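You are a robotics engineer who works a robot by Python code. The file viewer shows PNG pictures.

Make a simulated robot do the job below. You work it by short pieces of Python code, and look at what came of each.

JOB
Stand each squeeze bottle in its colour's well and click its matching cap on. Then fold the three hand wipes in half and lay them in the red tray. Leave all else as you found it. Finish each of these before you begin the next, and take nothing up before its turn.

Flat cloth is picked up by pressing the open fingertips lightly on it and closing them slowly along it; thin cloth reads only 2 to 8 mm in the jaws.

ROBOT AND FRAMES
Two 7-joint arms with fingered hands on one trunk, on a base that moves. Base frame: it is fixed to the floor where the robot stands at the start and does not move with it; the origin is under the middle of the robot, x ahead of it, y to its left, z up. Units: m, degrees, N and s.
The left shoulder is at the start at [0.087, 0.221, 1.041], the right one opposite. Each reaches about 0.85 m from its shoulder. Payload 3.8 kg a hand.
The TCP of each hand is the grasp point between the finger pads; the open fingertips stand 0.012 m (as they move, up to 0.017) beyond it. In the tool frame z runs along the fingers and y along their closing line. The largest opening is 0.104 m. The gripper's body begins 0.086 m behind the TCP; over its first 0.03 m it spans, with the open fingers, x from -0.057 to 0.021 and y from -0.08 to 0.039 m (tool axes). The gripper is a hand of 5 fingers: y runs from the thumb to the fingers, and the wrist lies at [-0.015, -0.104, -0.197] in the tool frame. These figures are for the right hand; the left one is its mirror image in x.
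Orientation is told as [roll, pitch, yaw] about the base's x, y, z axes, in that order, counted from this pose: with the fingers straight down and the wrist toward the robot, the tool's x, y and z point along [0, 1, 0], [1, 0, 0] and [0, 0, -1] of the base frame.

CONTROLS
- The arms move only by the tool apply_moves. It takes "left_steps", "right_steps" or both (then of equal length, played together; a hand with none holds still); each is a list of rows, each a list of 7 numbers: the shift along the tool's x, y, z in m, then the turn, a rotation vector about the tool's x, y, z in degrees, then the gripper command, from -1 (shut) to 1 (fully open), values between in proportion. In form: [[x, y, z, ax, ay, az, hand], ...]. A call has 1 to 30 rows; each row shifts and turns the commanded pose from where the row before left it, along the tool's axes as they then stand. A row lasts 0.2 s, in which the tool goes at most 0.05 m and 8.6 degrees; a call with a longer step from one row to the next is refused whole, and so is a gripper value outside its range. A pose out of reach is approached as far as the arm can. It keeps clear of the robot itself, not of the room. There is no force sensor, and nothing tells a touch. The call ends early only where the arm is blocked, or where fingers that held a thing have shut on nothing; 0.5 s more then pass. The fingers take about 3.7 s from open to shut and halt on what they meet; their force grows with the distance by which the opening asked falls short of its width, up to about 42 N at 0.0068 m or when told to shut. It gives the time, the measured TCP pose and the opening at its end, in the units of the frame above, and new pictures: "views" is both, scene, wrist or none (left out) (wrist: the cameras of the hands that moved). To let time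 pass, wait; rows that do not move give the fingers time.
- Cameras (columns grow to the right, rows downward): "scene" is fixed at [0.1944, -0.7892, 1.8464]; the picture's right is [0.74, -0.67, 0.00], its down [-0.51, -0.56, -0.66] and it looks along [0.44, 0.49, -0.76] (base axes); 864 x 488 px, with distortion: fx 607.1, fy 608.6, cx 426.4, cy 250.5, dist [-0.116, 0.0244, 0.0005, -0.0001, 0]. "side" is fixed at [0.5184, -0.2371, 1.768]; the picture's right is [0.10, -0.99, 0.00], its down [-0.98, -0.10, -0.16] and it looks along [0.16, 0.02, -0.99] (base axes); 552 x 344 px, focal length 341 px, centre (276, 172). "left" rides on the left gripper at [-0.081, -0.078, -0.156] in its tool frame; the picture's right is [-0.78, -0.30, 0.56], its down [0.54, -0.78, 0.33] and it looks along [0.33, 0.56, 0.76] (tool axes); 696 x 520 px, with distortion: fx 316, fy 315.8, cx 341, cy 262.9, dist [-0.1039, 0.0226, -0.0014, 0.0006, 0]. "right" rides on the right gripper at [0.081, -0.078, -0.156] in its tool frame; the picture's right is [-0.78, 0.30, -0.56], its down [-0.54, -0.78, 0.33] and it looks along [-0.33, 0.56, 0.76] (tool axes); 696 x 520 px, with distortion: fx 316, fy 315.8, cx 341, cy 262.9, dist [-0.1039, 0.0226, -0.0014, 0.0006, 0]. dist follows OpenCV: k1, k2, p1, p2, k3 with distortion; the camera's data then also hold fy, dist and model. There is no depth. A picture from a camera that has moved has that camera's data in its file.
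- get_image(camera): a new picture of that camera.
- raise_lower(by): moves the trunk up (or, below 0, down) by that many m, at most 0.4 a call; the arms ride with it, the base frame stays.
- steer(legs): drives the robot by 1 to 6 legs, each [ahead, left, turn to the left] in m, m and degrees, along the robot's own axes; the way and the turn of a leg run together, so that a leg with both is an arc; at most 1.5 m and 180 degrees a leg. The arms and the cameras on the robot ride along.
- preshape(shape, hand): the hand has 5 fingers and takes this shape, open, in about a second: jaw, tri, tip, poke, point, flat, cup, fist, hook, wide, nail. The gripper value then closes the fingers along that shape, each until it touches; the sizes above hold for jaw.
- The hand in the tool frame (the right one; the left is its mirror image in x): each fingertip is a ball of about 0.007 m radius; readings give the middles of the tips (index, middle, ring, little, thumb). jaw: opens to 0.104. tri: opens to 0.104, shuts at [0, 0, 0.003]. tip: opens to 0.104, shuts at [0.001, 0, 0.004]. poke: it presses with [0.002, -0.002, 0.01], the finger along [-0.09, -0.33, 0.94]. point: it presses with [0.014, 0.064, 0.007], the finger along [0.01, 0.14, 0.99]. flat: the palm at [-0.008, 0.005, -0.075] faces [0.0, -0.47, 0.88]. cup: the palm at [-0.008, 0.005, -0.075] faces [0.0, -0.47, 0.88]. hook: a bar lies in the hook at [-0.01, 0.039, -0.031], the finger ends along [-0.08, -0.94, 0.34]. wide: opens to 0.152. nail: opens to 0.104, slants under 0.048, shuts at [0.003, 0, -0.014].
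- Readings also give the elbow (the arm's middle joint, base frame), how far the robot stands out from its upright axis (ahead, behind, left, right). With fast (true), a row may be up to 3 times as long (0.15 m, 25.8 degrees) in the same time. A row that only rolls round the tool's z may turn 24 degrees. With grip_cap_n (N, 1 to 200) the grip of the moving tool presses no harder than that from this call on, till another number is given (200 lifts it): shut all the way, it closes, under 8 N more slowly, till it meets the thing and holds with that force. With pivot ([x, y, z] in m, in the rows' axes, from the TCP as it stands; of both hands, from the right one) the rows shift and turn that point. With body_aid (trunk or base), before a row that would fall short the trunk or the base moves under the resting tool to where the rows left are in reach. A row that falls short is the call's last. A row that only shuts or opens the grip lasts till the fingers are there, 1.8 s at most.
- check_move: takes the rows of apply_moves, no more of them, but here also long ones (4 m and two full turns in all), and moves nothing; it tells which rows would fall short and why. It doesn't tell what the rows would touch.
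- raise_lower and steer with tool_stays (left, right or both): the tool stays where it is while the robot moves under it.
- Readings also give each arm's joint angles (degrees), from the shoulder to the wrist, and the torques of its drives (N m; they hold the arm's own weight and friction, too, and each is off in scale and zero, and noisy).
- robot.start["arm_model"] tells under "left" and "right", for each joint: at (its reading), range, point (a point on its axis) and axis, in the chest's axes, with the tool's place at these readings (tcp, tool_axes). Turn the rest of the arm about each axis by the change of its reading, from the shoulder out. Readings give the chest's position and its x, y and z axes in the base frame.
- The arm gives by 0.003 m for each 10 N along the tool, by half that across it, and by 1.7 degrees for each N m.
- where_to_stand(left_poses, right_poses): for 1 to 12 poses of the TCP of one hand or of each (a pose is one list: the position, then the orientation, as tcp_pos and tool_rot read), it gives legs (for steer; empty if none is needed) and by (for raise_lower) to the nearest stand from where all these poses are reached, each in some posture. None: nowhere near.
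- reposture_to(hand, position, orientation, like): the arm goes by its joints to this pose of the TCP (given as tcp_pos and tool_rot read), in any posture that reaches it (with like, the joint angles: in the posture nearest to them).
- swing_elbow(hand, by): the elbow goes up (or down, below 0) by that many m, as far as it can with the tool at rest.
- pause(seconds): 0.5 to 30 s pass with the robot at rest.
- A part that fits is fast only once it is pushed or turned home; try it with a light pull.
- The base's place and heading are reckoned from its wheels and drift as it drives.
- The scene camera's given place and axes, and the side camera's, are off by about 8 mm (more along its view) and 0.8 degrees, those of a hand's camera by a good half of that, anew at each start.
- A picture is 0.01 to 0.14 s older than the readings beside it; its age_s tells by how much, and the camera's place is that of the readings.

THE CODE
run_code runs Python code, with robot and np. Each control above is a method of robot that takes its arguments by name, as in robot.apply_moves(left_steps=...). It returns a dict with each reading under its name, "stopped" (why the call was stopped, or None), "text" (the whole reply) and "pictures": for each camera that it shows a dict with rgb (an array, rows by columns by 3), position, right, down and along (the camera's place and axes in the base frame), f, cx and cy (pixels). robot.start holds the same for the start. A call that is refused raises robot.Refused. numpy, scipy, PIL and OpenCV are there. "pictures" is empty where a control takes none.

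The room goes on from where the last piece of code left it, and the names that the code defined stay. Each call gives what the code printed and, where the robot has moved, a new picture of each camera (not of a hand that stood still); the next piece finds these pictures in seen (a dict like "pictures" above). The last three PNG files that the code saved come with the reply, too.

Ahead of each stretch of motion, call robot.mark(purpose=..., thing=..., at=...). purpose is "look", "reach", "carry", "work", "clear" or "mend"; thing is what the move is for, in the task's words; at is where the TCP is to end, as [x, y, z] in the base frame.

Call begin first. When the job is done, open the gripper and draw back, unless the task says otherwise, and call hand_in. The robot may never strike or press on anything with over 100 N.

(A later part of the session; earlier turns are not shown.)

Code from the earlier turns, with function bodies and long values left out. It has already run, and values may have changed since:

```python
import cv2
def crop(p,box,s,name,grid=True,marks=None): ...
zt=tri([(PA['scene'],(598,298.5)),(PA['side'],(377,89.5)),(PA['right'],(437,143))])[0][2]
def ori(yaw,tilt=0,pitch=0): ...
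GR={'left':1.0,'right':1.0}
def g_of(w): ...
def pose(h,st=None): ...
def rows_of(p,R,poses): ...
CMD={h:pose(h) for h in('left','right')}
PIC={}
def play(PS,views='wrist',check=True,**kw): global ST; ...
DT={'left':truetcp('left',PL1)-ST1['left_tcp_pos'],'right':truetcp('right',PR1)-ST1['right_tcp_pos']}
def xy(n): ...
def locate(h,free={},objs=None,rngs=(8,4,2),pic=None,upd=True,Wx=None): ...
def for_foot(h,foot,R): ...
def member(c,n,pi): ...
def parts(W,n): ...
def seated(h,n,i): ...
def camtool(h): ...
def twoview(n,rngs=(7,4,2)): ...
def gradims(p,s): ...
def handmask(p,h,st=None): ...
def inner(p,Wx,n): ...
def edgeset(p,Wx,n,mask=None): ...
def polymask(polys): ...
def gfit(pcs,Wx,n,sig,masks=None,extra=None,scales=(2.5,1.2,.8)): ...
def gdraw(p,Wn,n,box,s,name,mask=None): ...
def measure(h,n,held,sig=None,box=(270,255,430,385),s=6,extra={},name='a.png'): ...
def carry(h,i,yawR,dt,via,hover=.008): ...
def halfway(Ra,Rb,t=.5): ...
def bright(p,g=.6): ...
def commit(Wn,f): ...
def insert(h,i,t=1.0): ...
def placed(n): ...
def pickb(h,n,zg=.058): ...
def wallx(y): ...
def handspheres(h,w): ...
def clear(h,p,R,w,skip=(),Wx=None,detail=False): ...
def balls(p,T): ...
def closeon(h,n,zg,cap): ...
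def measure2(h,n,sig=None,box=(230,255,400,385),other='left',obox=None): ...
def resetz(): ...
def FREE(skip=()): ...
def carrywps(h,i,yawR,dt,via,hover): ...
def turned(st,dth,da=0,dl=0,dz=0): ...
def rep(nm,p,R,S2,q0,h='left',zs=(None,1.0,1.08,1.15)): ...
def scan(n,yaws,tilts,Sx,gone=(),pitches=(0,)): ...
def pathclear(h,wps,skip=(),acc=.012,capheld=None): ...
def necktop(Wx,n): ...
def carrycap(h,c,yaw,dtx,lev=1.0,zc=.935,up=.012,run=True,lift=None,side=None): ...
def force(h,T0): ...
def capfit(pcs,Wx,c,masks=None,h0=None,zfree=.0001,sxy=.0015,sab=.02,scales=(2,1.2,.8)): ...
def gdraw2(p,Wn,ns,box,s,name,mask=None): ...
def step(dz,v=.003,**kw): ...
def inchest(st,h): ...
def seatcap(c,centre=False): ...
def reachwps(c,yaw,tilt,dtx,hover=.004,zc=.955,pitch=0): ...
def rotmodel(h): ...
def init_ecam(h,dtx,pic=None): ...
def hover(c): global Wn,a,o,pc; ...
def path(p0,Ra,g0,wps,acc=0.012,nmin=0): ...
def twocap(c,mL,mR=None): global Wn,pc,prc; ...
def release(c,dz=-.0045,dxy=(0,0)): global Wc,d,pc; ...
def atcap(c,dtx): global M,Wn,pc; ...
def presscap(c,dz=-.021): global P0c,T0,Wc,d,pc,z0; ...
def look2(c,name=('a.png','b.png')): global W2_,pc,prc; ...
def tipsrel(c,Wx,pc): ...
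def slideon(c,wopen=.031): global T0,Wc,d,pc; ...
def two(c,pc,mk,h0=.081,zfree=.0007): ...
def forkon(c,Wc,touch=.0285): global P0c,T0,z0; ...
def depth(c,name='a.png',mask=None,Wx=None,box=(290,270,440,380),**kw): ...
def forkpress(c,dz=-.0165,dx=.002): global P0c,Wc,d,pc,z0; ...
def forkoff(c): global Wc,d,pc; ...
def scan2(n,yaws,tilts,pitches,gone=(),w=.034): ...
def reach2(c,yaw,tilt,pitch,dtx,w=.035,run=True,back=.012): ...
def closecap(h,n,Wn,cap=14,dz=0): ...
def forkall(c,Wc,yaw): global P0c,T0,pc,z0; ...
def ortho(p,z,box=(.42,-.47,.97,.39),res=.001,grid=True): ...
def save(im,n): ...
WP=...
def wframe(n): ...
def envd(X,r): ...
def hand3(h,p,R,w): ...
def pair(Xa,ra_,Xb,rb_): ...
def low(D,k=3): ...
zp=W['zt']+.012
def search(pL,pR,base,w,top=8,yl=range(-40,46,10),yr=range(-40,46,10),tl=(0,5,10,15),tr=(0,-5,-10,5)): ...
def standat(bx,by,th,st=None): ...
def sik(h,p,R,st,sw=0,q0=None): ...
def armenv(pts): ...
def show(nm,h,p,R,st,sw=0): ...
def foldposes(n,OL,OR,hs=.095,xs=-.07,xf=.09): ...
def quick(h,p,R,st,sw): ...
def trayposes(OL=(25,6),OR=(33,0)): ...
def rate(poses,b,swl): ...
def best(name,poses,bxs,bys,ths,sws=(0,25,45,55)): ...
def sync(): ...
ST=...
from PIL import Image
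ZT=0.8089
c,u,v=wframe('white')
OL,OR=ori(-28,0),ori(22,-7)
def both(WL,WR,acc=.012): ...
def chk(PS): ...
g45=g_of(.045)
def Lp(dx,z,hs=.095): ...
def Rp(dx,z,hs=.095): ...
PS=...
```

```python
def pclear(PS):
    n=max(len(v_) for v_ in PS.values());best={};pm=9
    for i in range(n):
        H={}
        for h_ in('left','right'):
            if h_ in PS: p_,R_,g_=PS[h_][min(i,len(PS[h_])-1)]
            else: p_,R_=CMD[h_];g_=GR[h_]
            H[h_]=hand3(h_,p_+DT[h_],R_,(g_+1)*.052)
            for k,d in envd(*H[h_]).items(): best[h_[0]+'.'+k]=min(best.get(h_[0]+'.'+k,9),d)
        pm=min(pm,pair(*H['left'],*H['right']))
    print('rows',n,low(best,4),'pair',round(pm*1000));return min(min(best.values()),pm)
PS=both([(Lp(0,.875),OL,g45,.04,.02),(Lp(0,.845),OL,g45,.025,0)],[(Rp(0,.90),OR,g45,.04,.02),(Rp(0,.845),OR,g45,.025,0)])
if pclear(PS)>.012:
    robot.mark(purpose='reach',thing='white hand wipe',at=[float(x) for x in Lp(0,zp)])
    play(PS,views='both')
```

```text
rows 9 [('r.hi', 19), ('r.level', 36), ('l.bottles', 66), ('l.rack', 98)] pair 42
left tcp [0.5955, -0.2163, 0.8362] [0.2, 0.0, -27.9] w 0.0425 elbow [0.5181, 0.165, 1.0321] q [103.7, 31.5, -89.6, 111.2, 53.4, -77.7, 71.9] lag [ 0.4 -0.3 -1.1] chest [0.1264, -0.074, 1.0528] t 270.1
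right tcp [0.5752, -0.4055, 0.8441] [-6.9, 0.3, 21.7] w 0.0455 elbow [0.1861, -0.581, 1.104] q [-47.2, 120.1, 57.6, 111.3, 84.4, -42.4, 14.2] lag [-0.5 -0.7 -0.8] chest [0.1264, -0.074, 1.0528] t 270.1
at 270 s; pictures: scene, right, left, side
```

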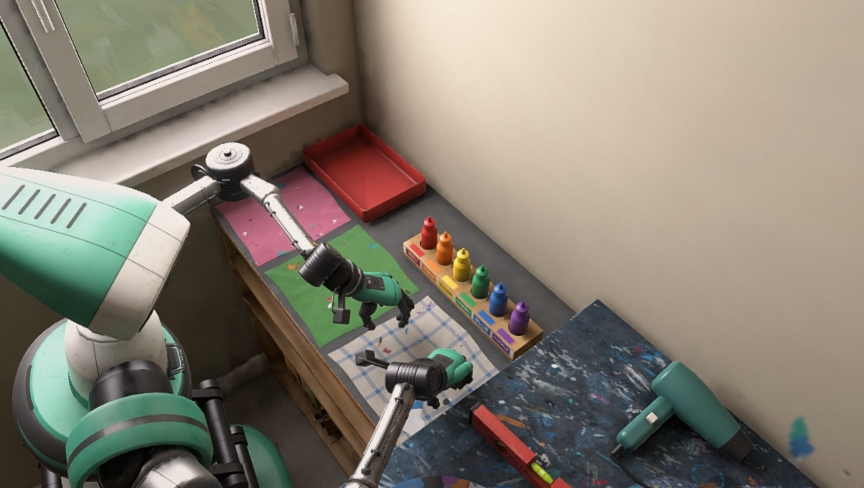

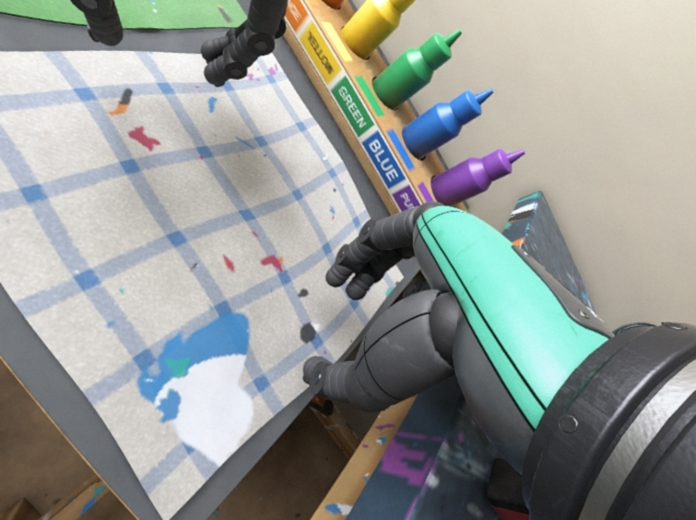

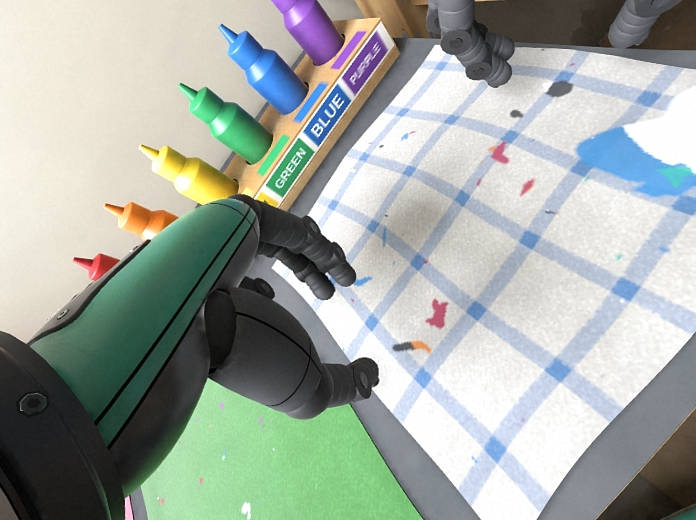

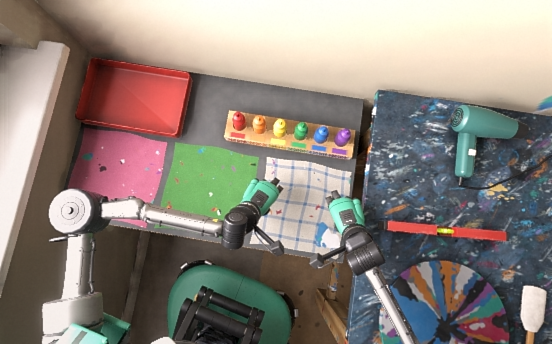

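```python
pcL,_,ML=locate('left',rngs=(12,8,4,2))
pcR,_,MR=locate('right',rngs=(12,8,4,2))
box=(.42,-.47,.76,-.15)
def topv(pc,box,z=ZT+.002,res=.0005,marks=[]):
    im=ortho(pc,z,box,res)
    for m in marks:
        m=np.atleast_2d(m)[:,:2];uv=np.c_[(box[3]-m[:,1])/res,(box[2]-m[:,0])/res].round().astype(np.int32)
        if len(uv)==1: cv2.circle(im,tuple(int(x) for x in uv[0]),4,(255,0,255),-1)
        else: cv2.polylines(im,[uv],True,(255,0,0),1)
    return im
def tips(h_):
    p_,R_=pose(h_);return np.array(ST[h_+'_fingertips'])[[0,1,4]]@R_.T+CMD[h_][0]+DT[h_]
mk=[WP['white']]+list(tips('left'))+list(tips('right'))
save(np.hstack([topv(pcL,box,marks=mk),topv(pcR,box,marks=mk)]),'t1.png')
print(tips('left').round(4),tips('right').round(4))
```

```text
cam [-3.8  2.4 -1.7] [ 0.18 -0.74  0.14] n 473 mad 0.37
true tcp [ 0.5861 -0.2161  0.8464] d told [-9.4  0.2 10.2] d cmd [-8.9 -0.1  9.1]
cam [-4.4 -1.5  5.1] [ 0.83 -0.2  -0.57] n 402 mad 0.28
true tcp [ 0.5701 -0.4043  0.8473] d told [-5.1  1.2  3.2] d cmd [-5.6  0.5  2.4]
[[ 0.6075 -0.237   0.842 ]
 [ 0.6164 -0.2211  0.8417]
 [ 0.5598 -0.2022  0.8434]] [[ 0.5946 -0.3856  0.842 ]
 [ 0.602  -0.4015  0.8433]
 [ 0.542  -0.416   0.8441]]
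at 270 s; pictures: t1.png
```

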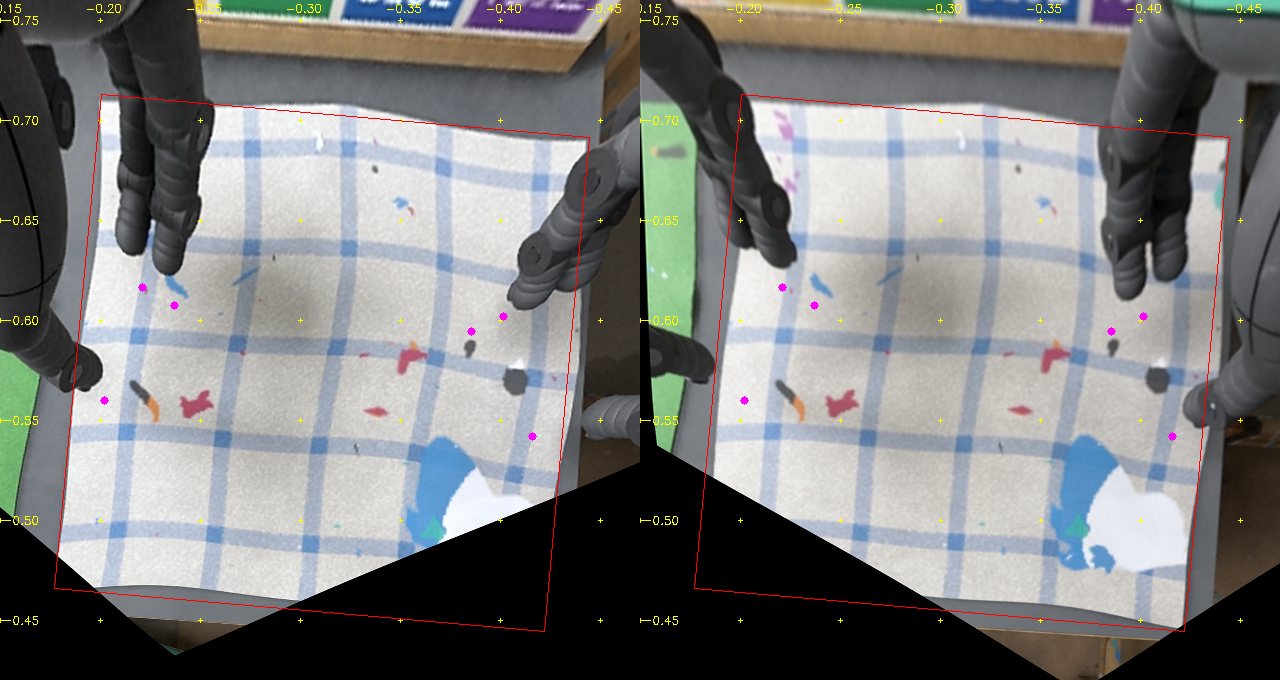

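```python
TQ={h_:np.array(ST[h_+'_joint torques']) for h_ in('left','right')}
c=c+np.array([.001,0])
PS=both([(Lp(0,.819),OL,g45,.012,0)],[(Rp(0,.8195),OR,g45,.012,0)])
play(PS,views='wrist')
for h_ in('left','right'): print(h_,'F',round(force(h_,TQ[h_]),1),ST[h_+'_fingertips'])
pcL,_,ML=locate('left',upd=False);pcR,_,MR=locate('right',upd=False)
```

```text
left tcp [0.597, -0.2161, 0.8118] [0.2, 0.0, -27.8] w 0.0429 elbow [0.5171, 0.165, 1.0199] q [101.1, 31.5, -91.1, 110.6, 50.1, -76.0, 72.7] lag [0.  0.2 1.9] chest [0.126, -0.0739, 1.0532] t 271.1
right tcp [0.5761, -0.4063, 0.8169] [-7.0, 0.3, 21.8] w 0.0455 elbow [0.192, -0.58, 1.1008] q [-48.7, 121.3, 54.5, 110.8, 81.2, -38.4, 16.3] lag [-1.  -0.2 -0.2] chest [0.126, -0.0739, 1.0532] t 271.1
left F -3.8 [[-0.0076, 0.0286, 0.0041], [0.0097, 0.0291, 0.0047], [0.0246, -0.0067, -0.0558], [0.0365, -0.0092, -0.0613], [-0.0001, -0.0298, 0.003]]
right F -0.3 [[0.0088, 0.0297, 0.0041], [-0.0087, 0.0307, 0.0049], [-0.0252, -0.0072, -0.0558], [-0.0361, -0.0081, -0.0615], [-0.0001, -0.0305, 0.0034]]
cam [-4.1  4.5 -4.1] [ 0.05 -1.16 -0.3 ] n 493 mad 0.29
true tcp [ 0.5888 -0.2147  0.8201] d told [-8.2  1.4  8.3] d cmd [-8.2  1.5 10.2]
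cam [-5.1 -2.3  3.5] [ 0.83 -0.49 -0.37] n 416 mad 0.34
true tcp [ 0.5711 -0.4057  0.8189] d told [-5.   0.6  2. ] d cmd [-6.   0.4  1.8]
at 271 s; pictures: scene, right, left, side
```

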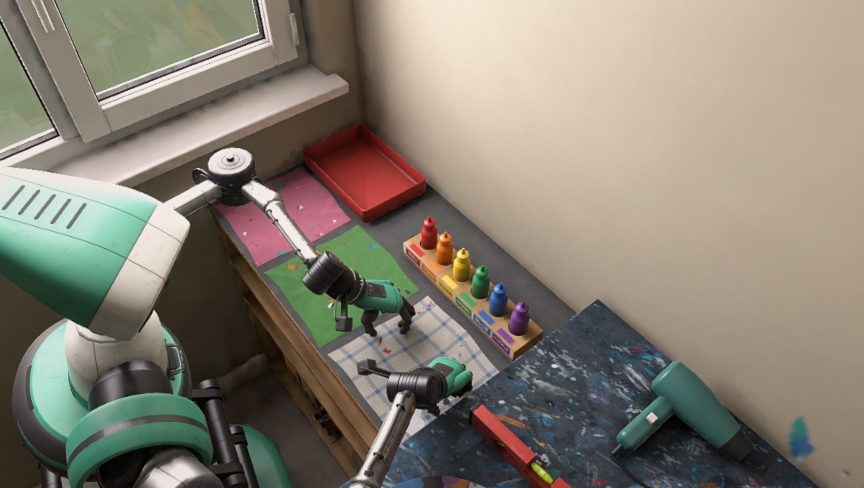

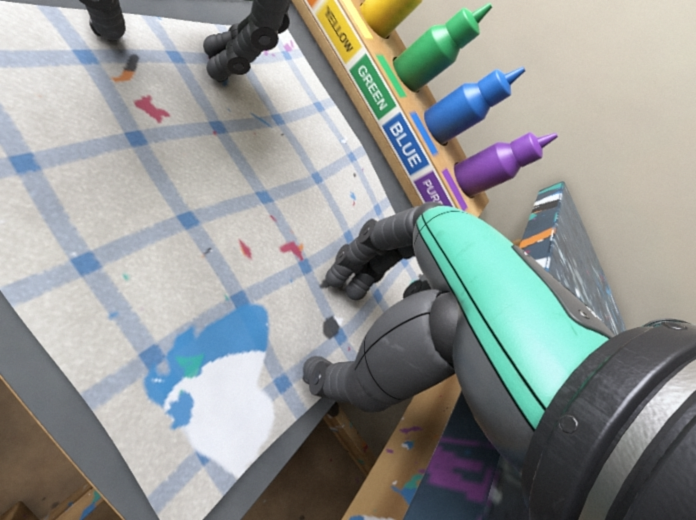

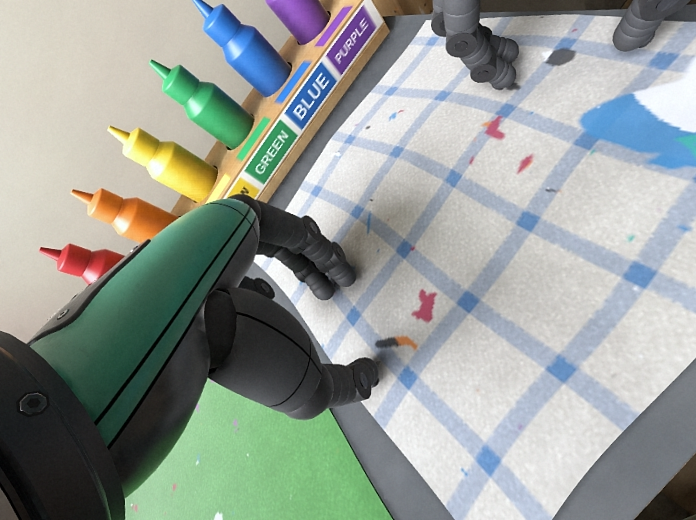

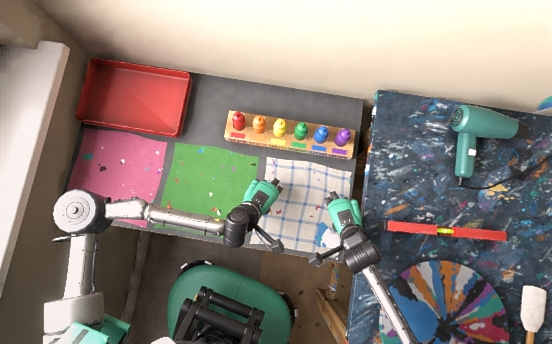

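```python
robot.mark(purpose='work',thing='white hand wipe',at=[float(x) for x in CMD['left'][0]])
def closing(h_,dz,w0,n=11):
    p_,R_=CMD[h_];p_=p_+[0,0,dz]
    return [(p_,R_,g_of(w0))]+[(p_,R_,g_of(w_)) for w_ in np.linspace(w0,0,n+1)[1:]]+[(p_,R_,-1.0)]
play({'left':closing('left',-.0005,.045),'right':closing('right',-.003,.045)},views='wrist',check=False,grip_cap_n=20)
for h_ in('left','right'): print(h_,'F',round(force(h_,TQ[h_]),1),ST[h_+'_fingertips'])
print(ST['text'][:600])
```

```text
STOPPED stopped in row 2 (left hand): the held thing left the tool; the commanded pose is now the measured one
left tcp [0.5987, -0.2162, 0.8116] [0.2, -0.1, -27.8] w 0.0437 elbow [0.5169, 0.165, 1.019] q [101.1, 31.5, -91.0, 110.4, 50.1, -75.9, 72.6] lag [0. 0. 0.] chest [0.1263, -0.074, 1.0529] t 272.8
right tcp [0.5771, -0.4061, 0.8155] [-7.0, -0.3, 21.7] w 0.0411 elbow [0.192, -0.5802, 1.0999] q [-48.8, 121.2, 54.3, 110.9, 80.4, -37.7, 16.9] lag [0. 0. 0.] chest [0.1263, -0.074, 1.0529] t 272.8
left F -4.3 [[-0.0104, 0.0315, 0.0031], [0.0087, 0.0286, 0.0037], [0.0246, -0.0067, -0.0558], [0.0365, -0.0092, -0.0613], [0.0005, -0.0286, 0.0033]]
right F -1.2 [[0.0098, 0.0276, 0.004], [-0.0084, 0.0264, 0.0044], [-0.0252, -0.0072, -0.0558], [-0.0374, -0.0087, -0.0605], [-0.0001, -0.0278, 0.0031]]
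clock: 272.8
left_tcp_pos: [0.5987, -0.2162, 0.8116]
left_tool_rot: [0.2, -0.1, -27.8]
left_width: 0.0437
left_shape: tri
left_fingertips: [[-0.0104, 0.0315, 0.0031], [0.0087, 0.0286, 0.0037], [0.0246, -0.0067, -0.0558], [0.0365, -0.0092, -0.0613], [0.0005, -0.0286, 0.0033]]
left_joint angles: [101.1, 31.5, -91.0, 110.4, 50.1, -75.9, 72.6]
left_joint torques: [14.26, -1.63, 6.89, 1.08, -0.17, -0.06, -0.14]
left_elbow: [0.5169, 0.165, 1.019]
right_tcp_pos: [0.5771, -0.4061, 0.8155]
right_tool_rot: [-7.0, -0.3, 21.7]
right_width: 0.0411
right_shape: tri
right_fingertips: [[0.0098, 0.0276, 0.004]
at 273 s; pictures: scene, right, side
```

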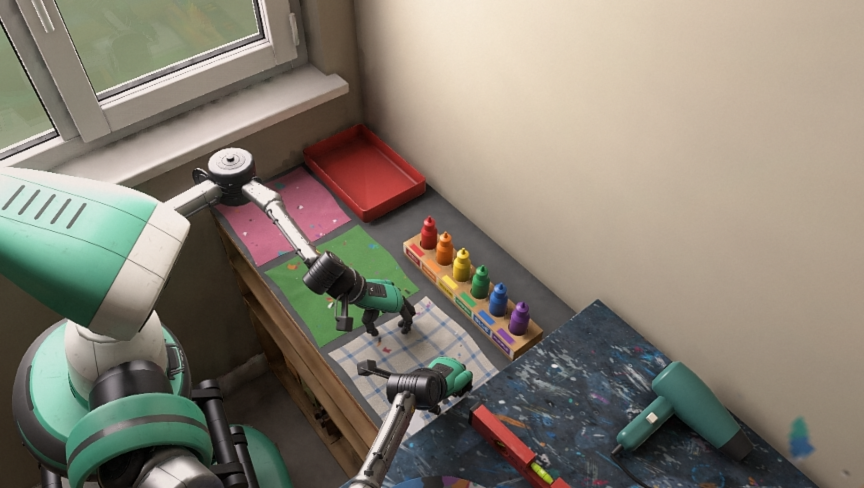

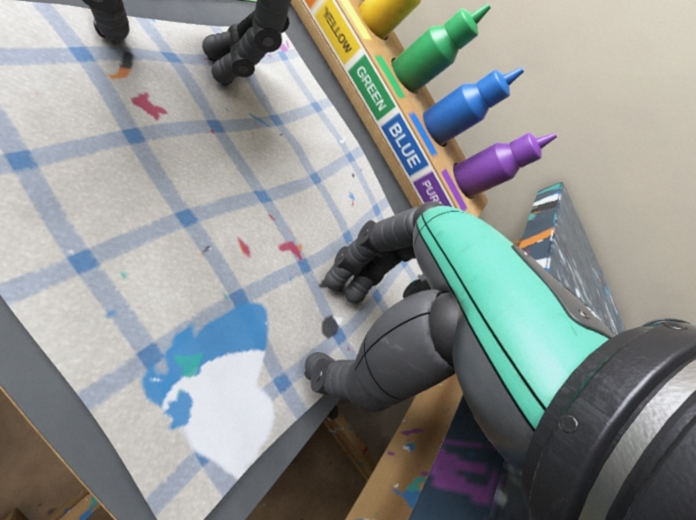

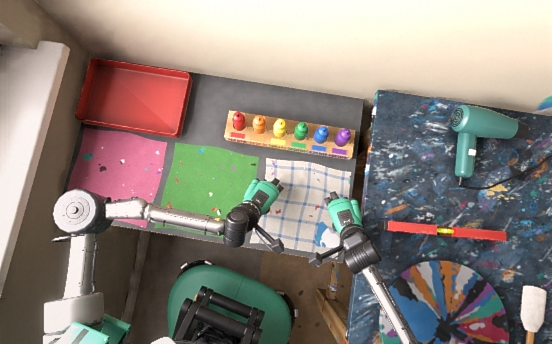

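```python
GR['left']=g_of(.0437);GR['right']=g_of(.041)
pl=CMD['left'][0]+[0,0,-.001];pr=CMD['right'][0]+[0,0,-.002]
play({'left':[(pl,CMD['left'][1],-1.)]*3,'right':[(pr,CMD['right'][1],-1.)]*3},views='wrist',check=False,grip_cap_n=20)
for h_ in('left','right'): print(h_,'F',round(force(h_,TQ[h_]),1),ST[h_+'_fingertips'])
print(ST['stopped'])
```

```text
left tcp [0.5967, -0.2161, 0.8116] [0.2, 0.1, -27.8] w 0.0407 elbow [0.517, 0.165, 1.0201] q [101.0, 31.4, -91.0, 110.5, 50.3, -76.0, 72.6] lag [-2.   0.1  1. ] chest [0.1258, -0.0734, 1.0531] t 273.9
right tcp [0.5789, -0.4054, 0.8169] [-7.1, -0.6, 21.7] w 0.0141 elbow [0.193, -0.5799, 1.1] q [-48.9, 121.5, 54.3, 110.7, 80.3, -37.4, 17.1] lag [1.8 0.7 3.4] chest [0.1258, -0.0734, 1.0531] t 273.9
left F -4.7 [[-0.0096, 0.0273, 0.0042], [0.0087, 0.0286, 0.0037], [0.0246, -0.0067, -0.0558], [0.0365, -0.0092, -0.0613], [-0.0002, -0.031, 0.0046]]
right F -6.1 [[0.0096, 0.0188, 0.0045], [-0.0087, 0.0118, 0.004], [-0.0252, -0.0072, -0.0558], [-0.0374, -0.0087, -0.0605], [0.0003, -0.0174, 0.0036]]
None
at 274 s; pictures: scene, right, left, side
```

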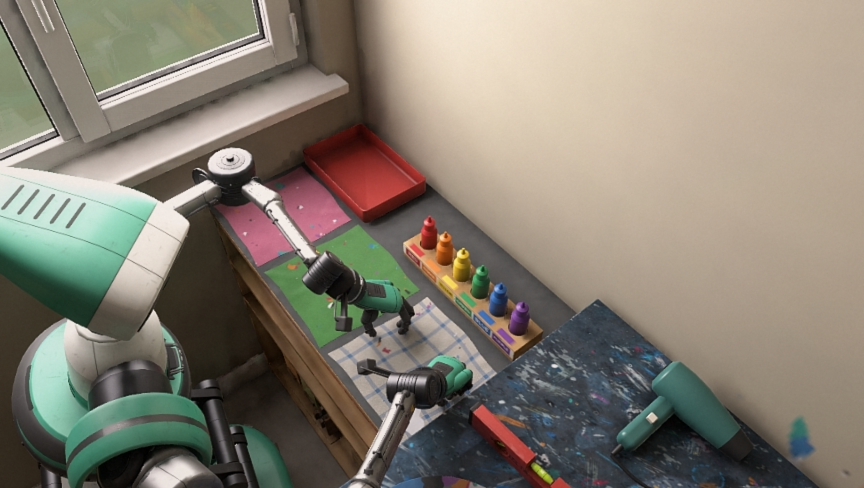

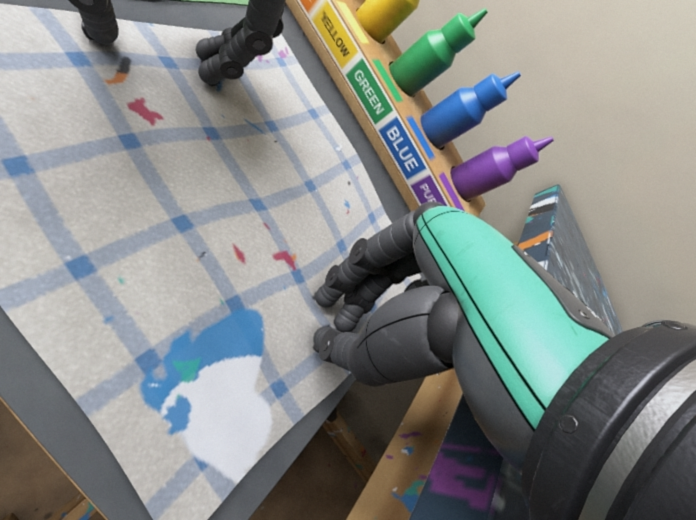

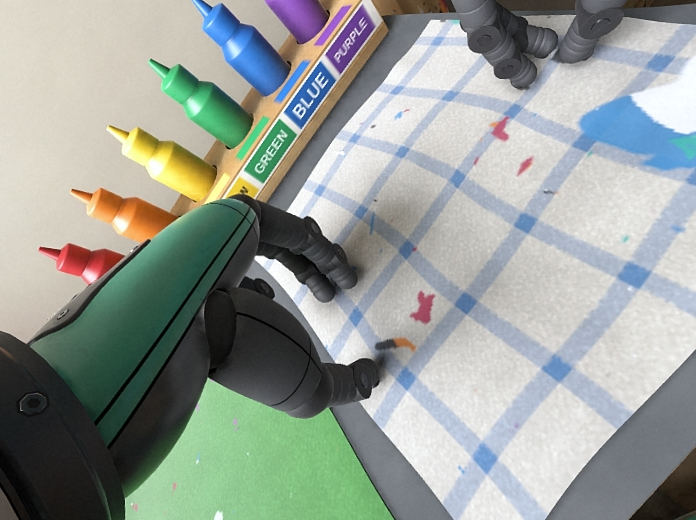

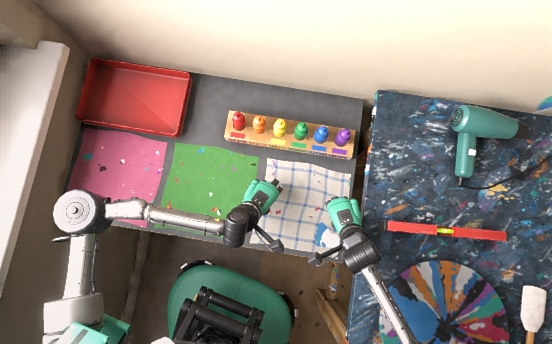

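```python
r_=robot.get_image(camera='right');PIC['right']=r_['pictures']['right']
r2=robot.get_image(camera='left');PIC['left']=r2['pictures']['left']
print(r2['text'])
a=crop(PIC['right'],(240,200,480,440),3,'c1.png');b=crop(PIC['left'],(230,200,470,440),3,'c2.png')
save(np.hstack([b,a]),'c1.png')
a=crop(PIC['left'],(420,0,696,150),3,'c2.png');b=crop(PIC['right'],(40,0,316,150),3,'c2.png')
save(np.hstack([b,a]),'c2.png')
```

```text
taken
at 274 s; pictures: c1.png, c2.png
```

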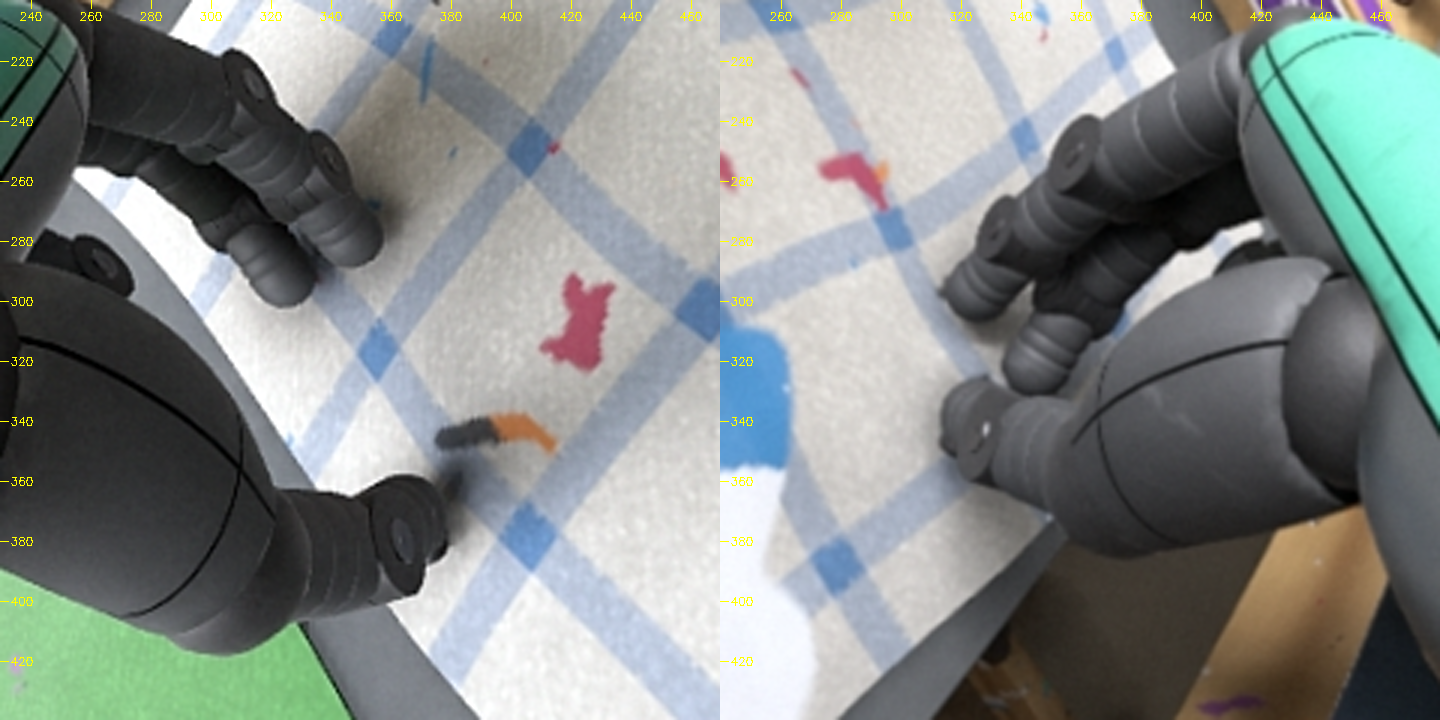

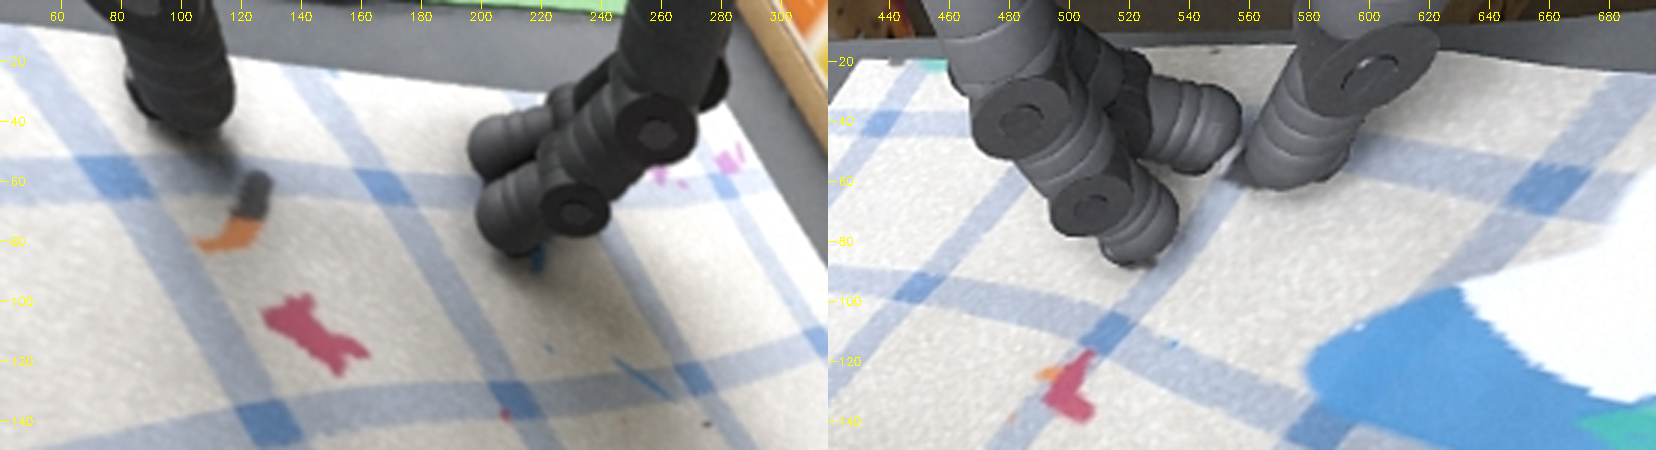

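```python
def fing():
    for h_ in('left','right'): print(h_,'F',round(force(h_,TQ[h_]),1),'w',ST[h_+'_width'],np.array(ST[h_+'_fingertips'])[[0,1,4]].tolist())
play({'left':[(*CMD['left'],-1.)]*4,'right':[(*CMD['right'],-1.)]*4},views='wrist',check=False,grip_cap_n=40)
fing()
def closeups():
    a=crop(PIC['right'],(240,200,480,440),3,'c1.png');b=crop(PIC['left'],(230,200,470,440),3,'c1.png')
    save(np.hstack([b,a]),'c1.png')
closeups()
```

```text
left tcp [0.5969, -0.2163, 0.8114] [0.2, -0.1, -27.9] w 0.0396 elbow [0.5168, 0.165, 1.019] q [101.0, 31.5, -91.1, 110.7, 50.0, -76.0, 72.7] lag [-1.8 -0.1  0.8] chest [0.126, -0.0736, 1.0531] t 275.6
right tcp [0.578, -0.4057, 0.8148] [-7.1, -0.3, 21.7] w 0.0 elbow [0.193, -0.5799, 1.1] q [-48.9, 121.5, 54.2, 110.7, 80.3, -37.5, 17.1] lag [0.9 0.4 1.3] chest [0.126, -0.0736, 1.0531] t 275.6
left F -3.7 w 0.0396 [[-0.0096, 0.0273, 0.0042], [0.0081, 0.0285, 0.0037], [-0.0002, -0.027, 0.0026]]
right F -3.8 w 0.0 [[0.009, 0.0015, 0.0035], [-0.01, -0.0113, -0.0029], [0.0006, 0.0099, -0.0031]]
at 276 s; pictures: scene, side, c1.png
```

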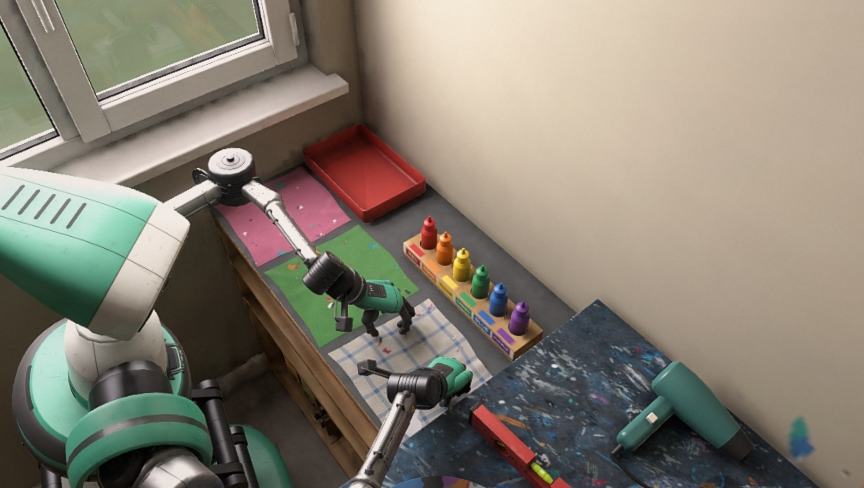

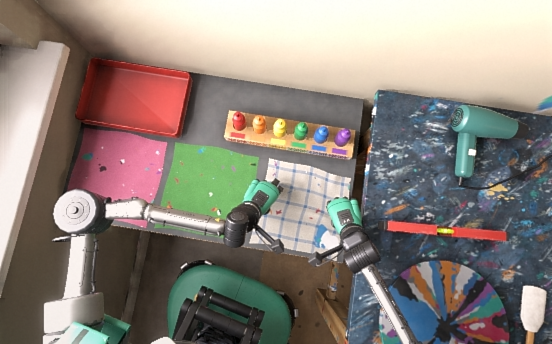

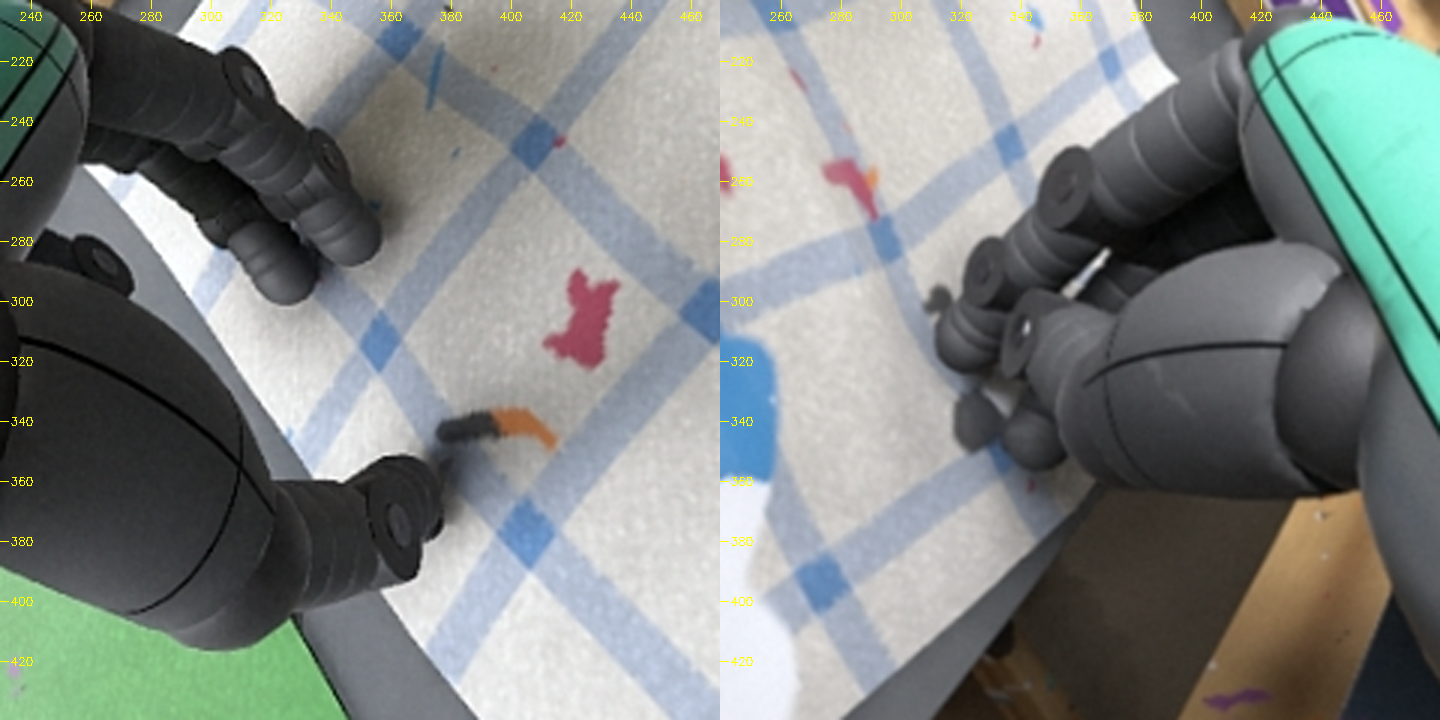

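```python
robot.mark(purpose='mend',thing='white hand wipe',at=[float(x) for x in CMD['left'][0]])
pl=CMD['left'][0]+[0,0,.001];pr=CMD['right'][0]+[0,0,.010]
OR2=ori(22,-5,0)
print((ori(22,-5,3)@[0,-.03,0]).round(4),(ori(22,-5,0)@[0,-.03,0]).round(4))
play({'left':[(pl,CMD['left'][1],-1.)]*5,'right':[(pr,CMD['right'][1],-1.)]+[(pr,CMD['right'][1],g_of(.07))]*4},views='wrist',check=False)
fing();closeups()
```

```text
[-0.0278 -0.0111  0.0016] [-0.0278 -0.0112  0.    ]
left tcp [0.5969, -0.2157, 0.8112] [0.2, 0.0, -27.9] w 0.0422 elbow [0.5168, 0.165, 1.019] q [101.0, 31.5, -91.0, 110.7, 50.1, -76.0, 72.6] lag [-1.8  0.5 -0.4] chest [0.1261, -0.0738, 1.0531] t 279.1
right tcp [0.5777, -0.4059, 0.8239] [-7.1, -0.1, 21.7] w 0.0707 elbow [0.191, -0.579, 1.1033] q [-47.8, 121.3, 54.5, 110.9, 81.7, -38.6, 16.2] lag [0.6 0.2 0.4] chest [0.1261, -0.0738, 1.0531] t 279.1
left F -1.8 w 0.0422 [[-0.0096, 0.0273, 0.0042], [0.0081, 0.0285, 0.0037], [-0.0001, -0.0286, 0.0031]]
right F -0.1 w 0.0707 [[0.0087, 0.0413, 0.0033], [-0.0075, 0.0431, 0.003], [0.0006, -0.0435, 0.0032]]
at 279 s; pictures: scene, right, side, c1.png
```

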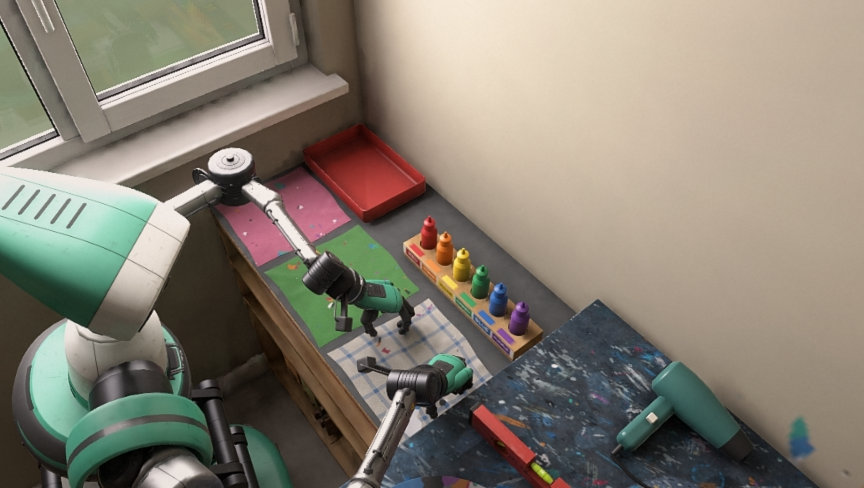

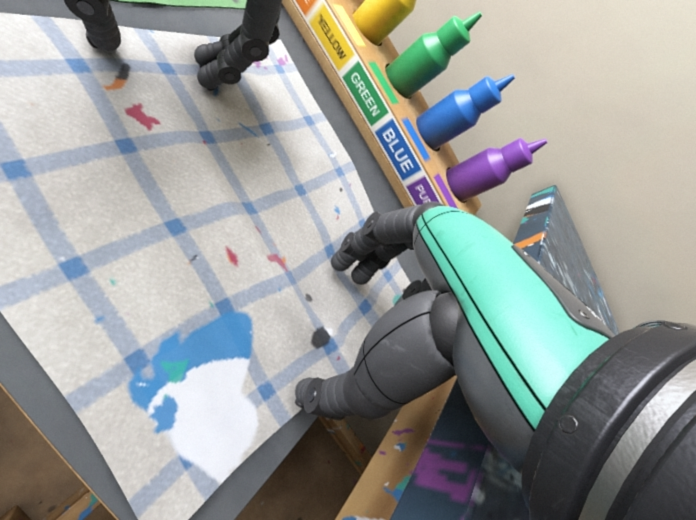

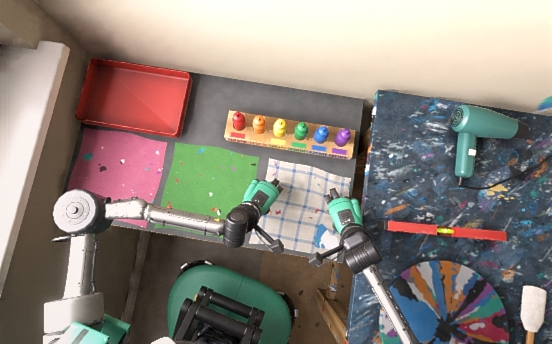

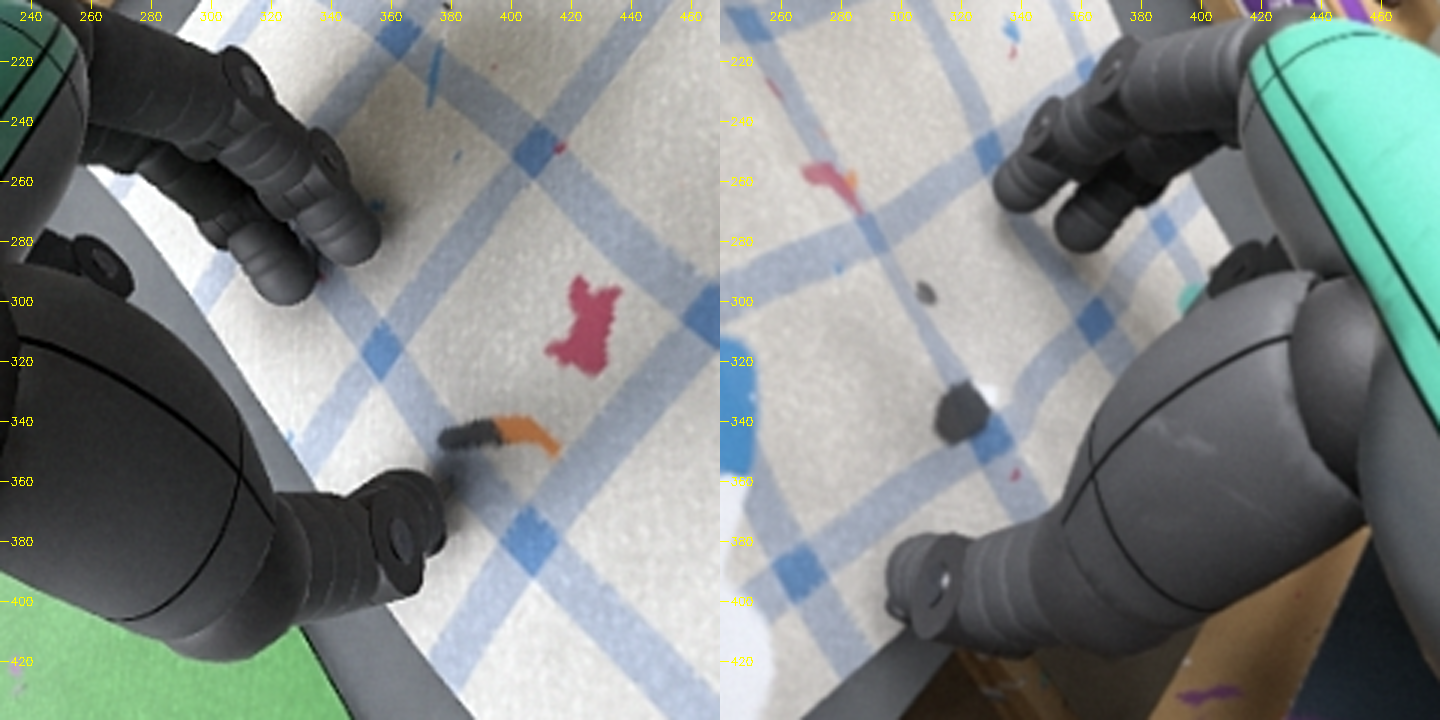

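```python
pl=CMD['left'][0]+[0,0,.001]
play({'left':[(pl,CMD['left'][1],-1.)]*5},views='wrist',check=False)
PIC['right']=robot.get_image(camera='right')['pictures']['right']
fing()
a=crop(PIC['right'],(40,0,320,200),3,'c1.png');b=crop(PIC['left'],(230,220,470,420),3,'c1.png');save(np.hstack([b,a]),'c1.png')
```

```text
left tcp [0.5977, -0.2163, 0.8121] [0.2, 0.0, -27.8] w 0.0418 elbow [0.517, 0.1651, 1.0202] q [101.0, 31.4, -90.9, 110.6, 50.2, -76.1, 72.6] lag [-1.  -0.1 -0.5] chest [0.1264, -0.0739, 1.053] t 280.2
left F -0.7 w 0.0418 [[-0.009, 0.0281, 0.0042], [0.0097, 0.0277, 0.0037], [-0.0001, -0.0286, 0.0031]]
right F 0.0 w 0.0707 [[0.0087, 0.0413, 0.0033], [-0.0075, 0.0431, 0.003], [0.0006, -0.0435, 0.0032]]
at 281 s; pictures: scene, side, c1.png
```

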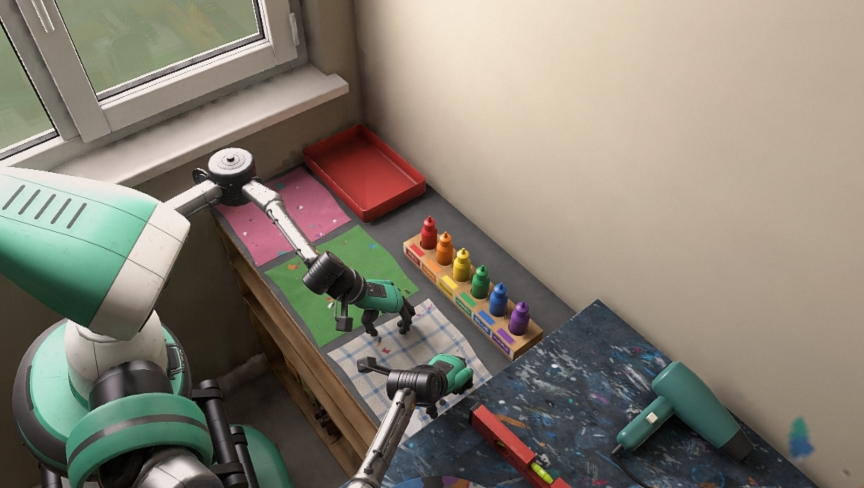

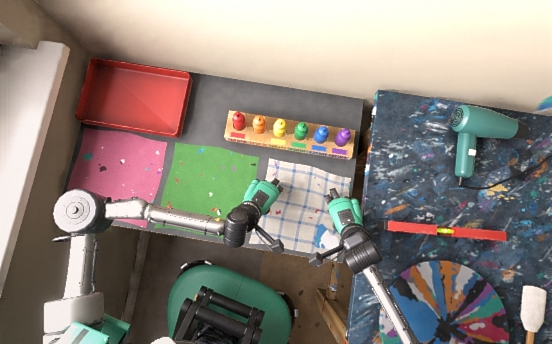

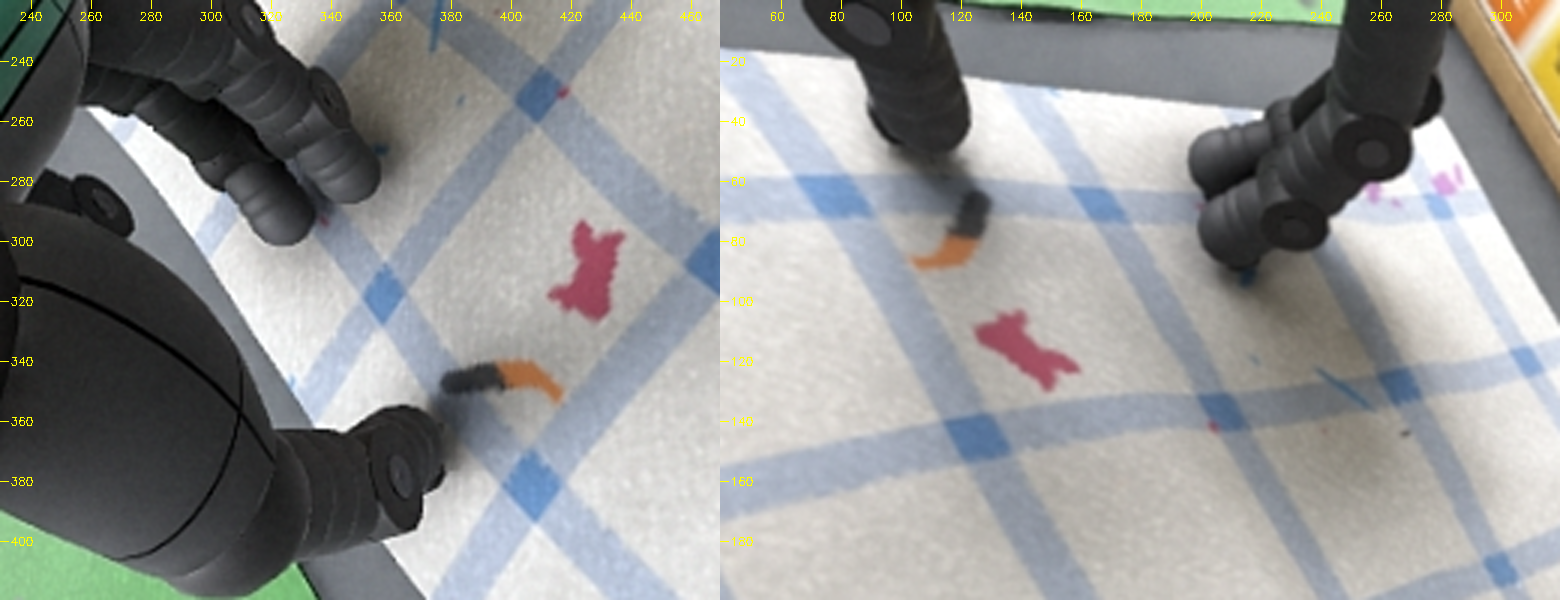

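```python
pl=CMD['left'][0]+[0,0,.0015]
play({'left':[(pl,CMD['left'][1],-1.)]*3},views='wrist',check=False)
PIC['right']=robot.get_image(camera='right')['pictures']['right']
fing()
def cl_left():
    a=crop(PIC['right'],(40,0,320,200),3,'c1.png');b=crop(PIC['left'],(230,220,470,420),3,'c1.png');save(np.hstack([b,a]),'c1.png')
cl_left()
```

```text
left tcp [0.5981, -0.2163, 0.8135] [0.2, 0.0, -27.8] w 0.0418 elbow [0.517, 0.1651, 1.0202] q [101.1, 31.4, -90.8, 110.5, 50.3, -76.1, 72.4] lag [-0.6 -0.1 -0.6] chest [0.1264, -0.0739, 1.053] t 283.6
left F -0.6 w 0.0418 [[-0.009, 0.0281, 0.0042], [0.0097, 0.0277, 0.0037], [-0.0001, -0.0286, 0.0031]]
right F -0.2 w 0.0707 [[0.0087, 0.0413, 0.0033], [-0.0075, 0.0431, 0.003], [0.0006, -0.0435, 0.0032]]
at 284 s; pictures: scene, side, c1.png
```

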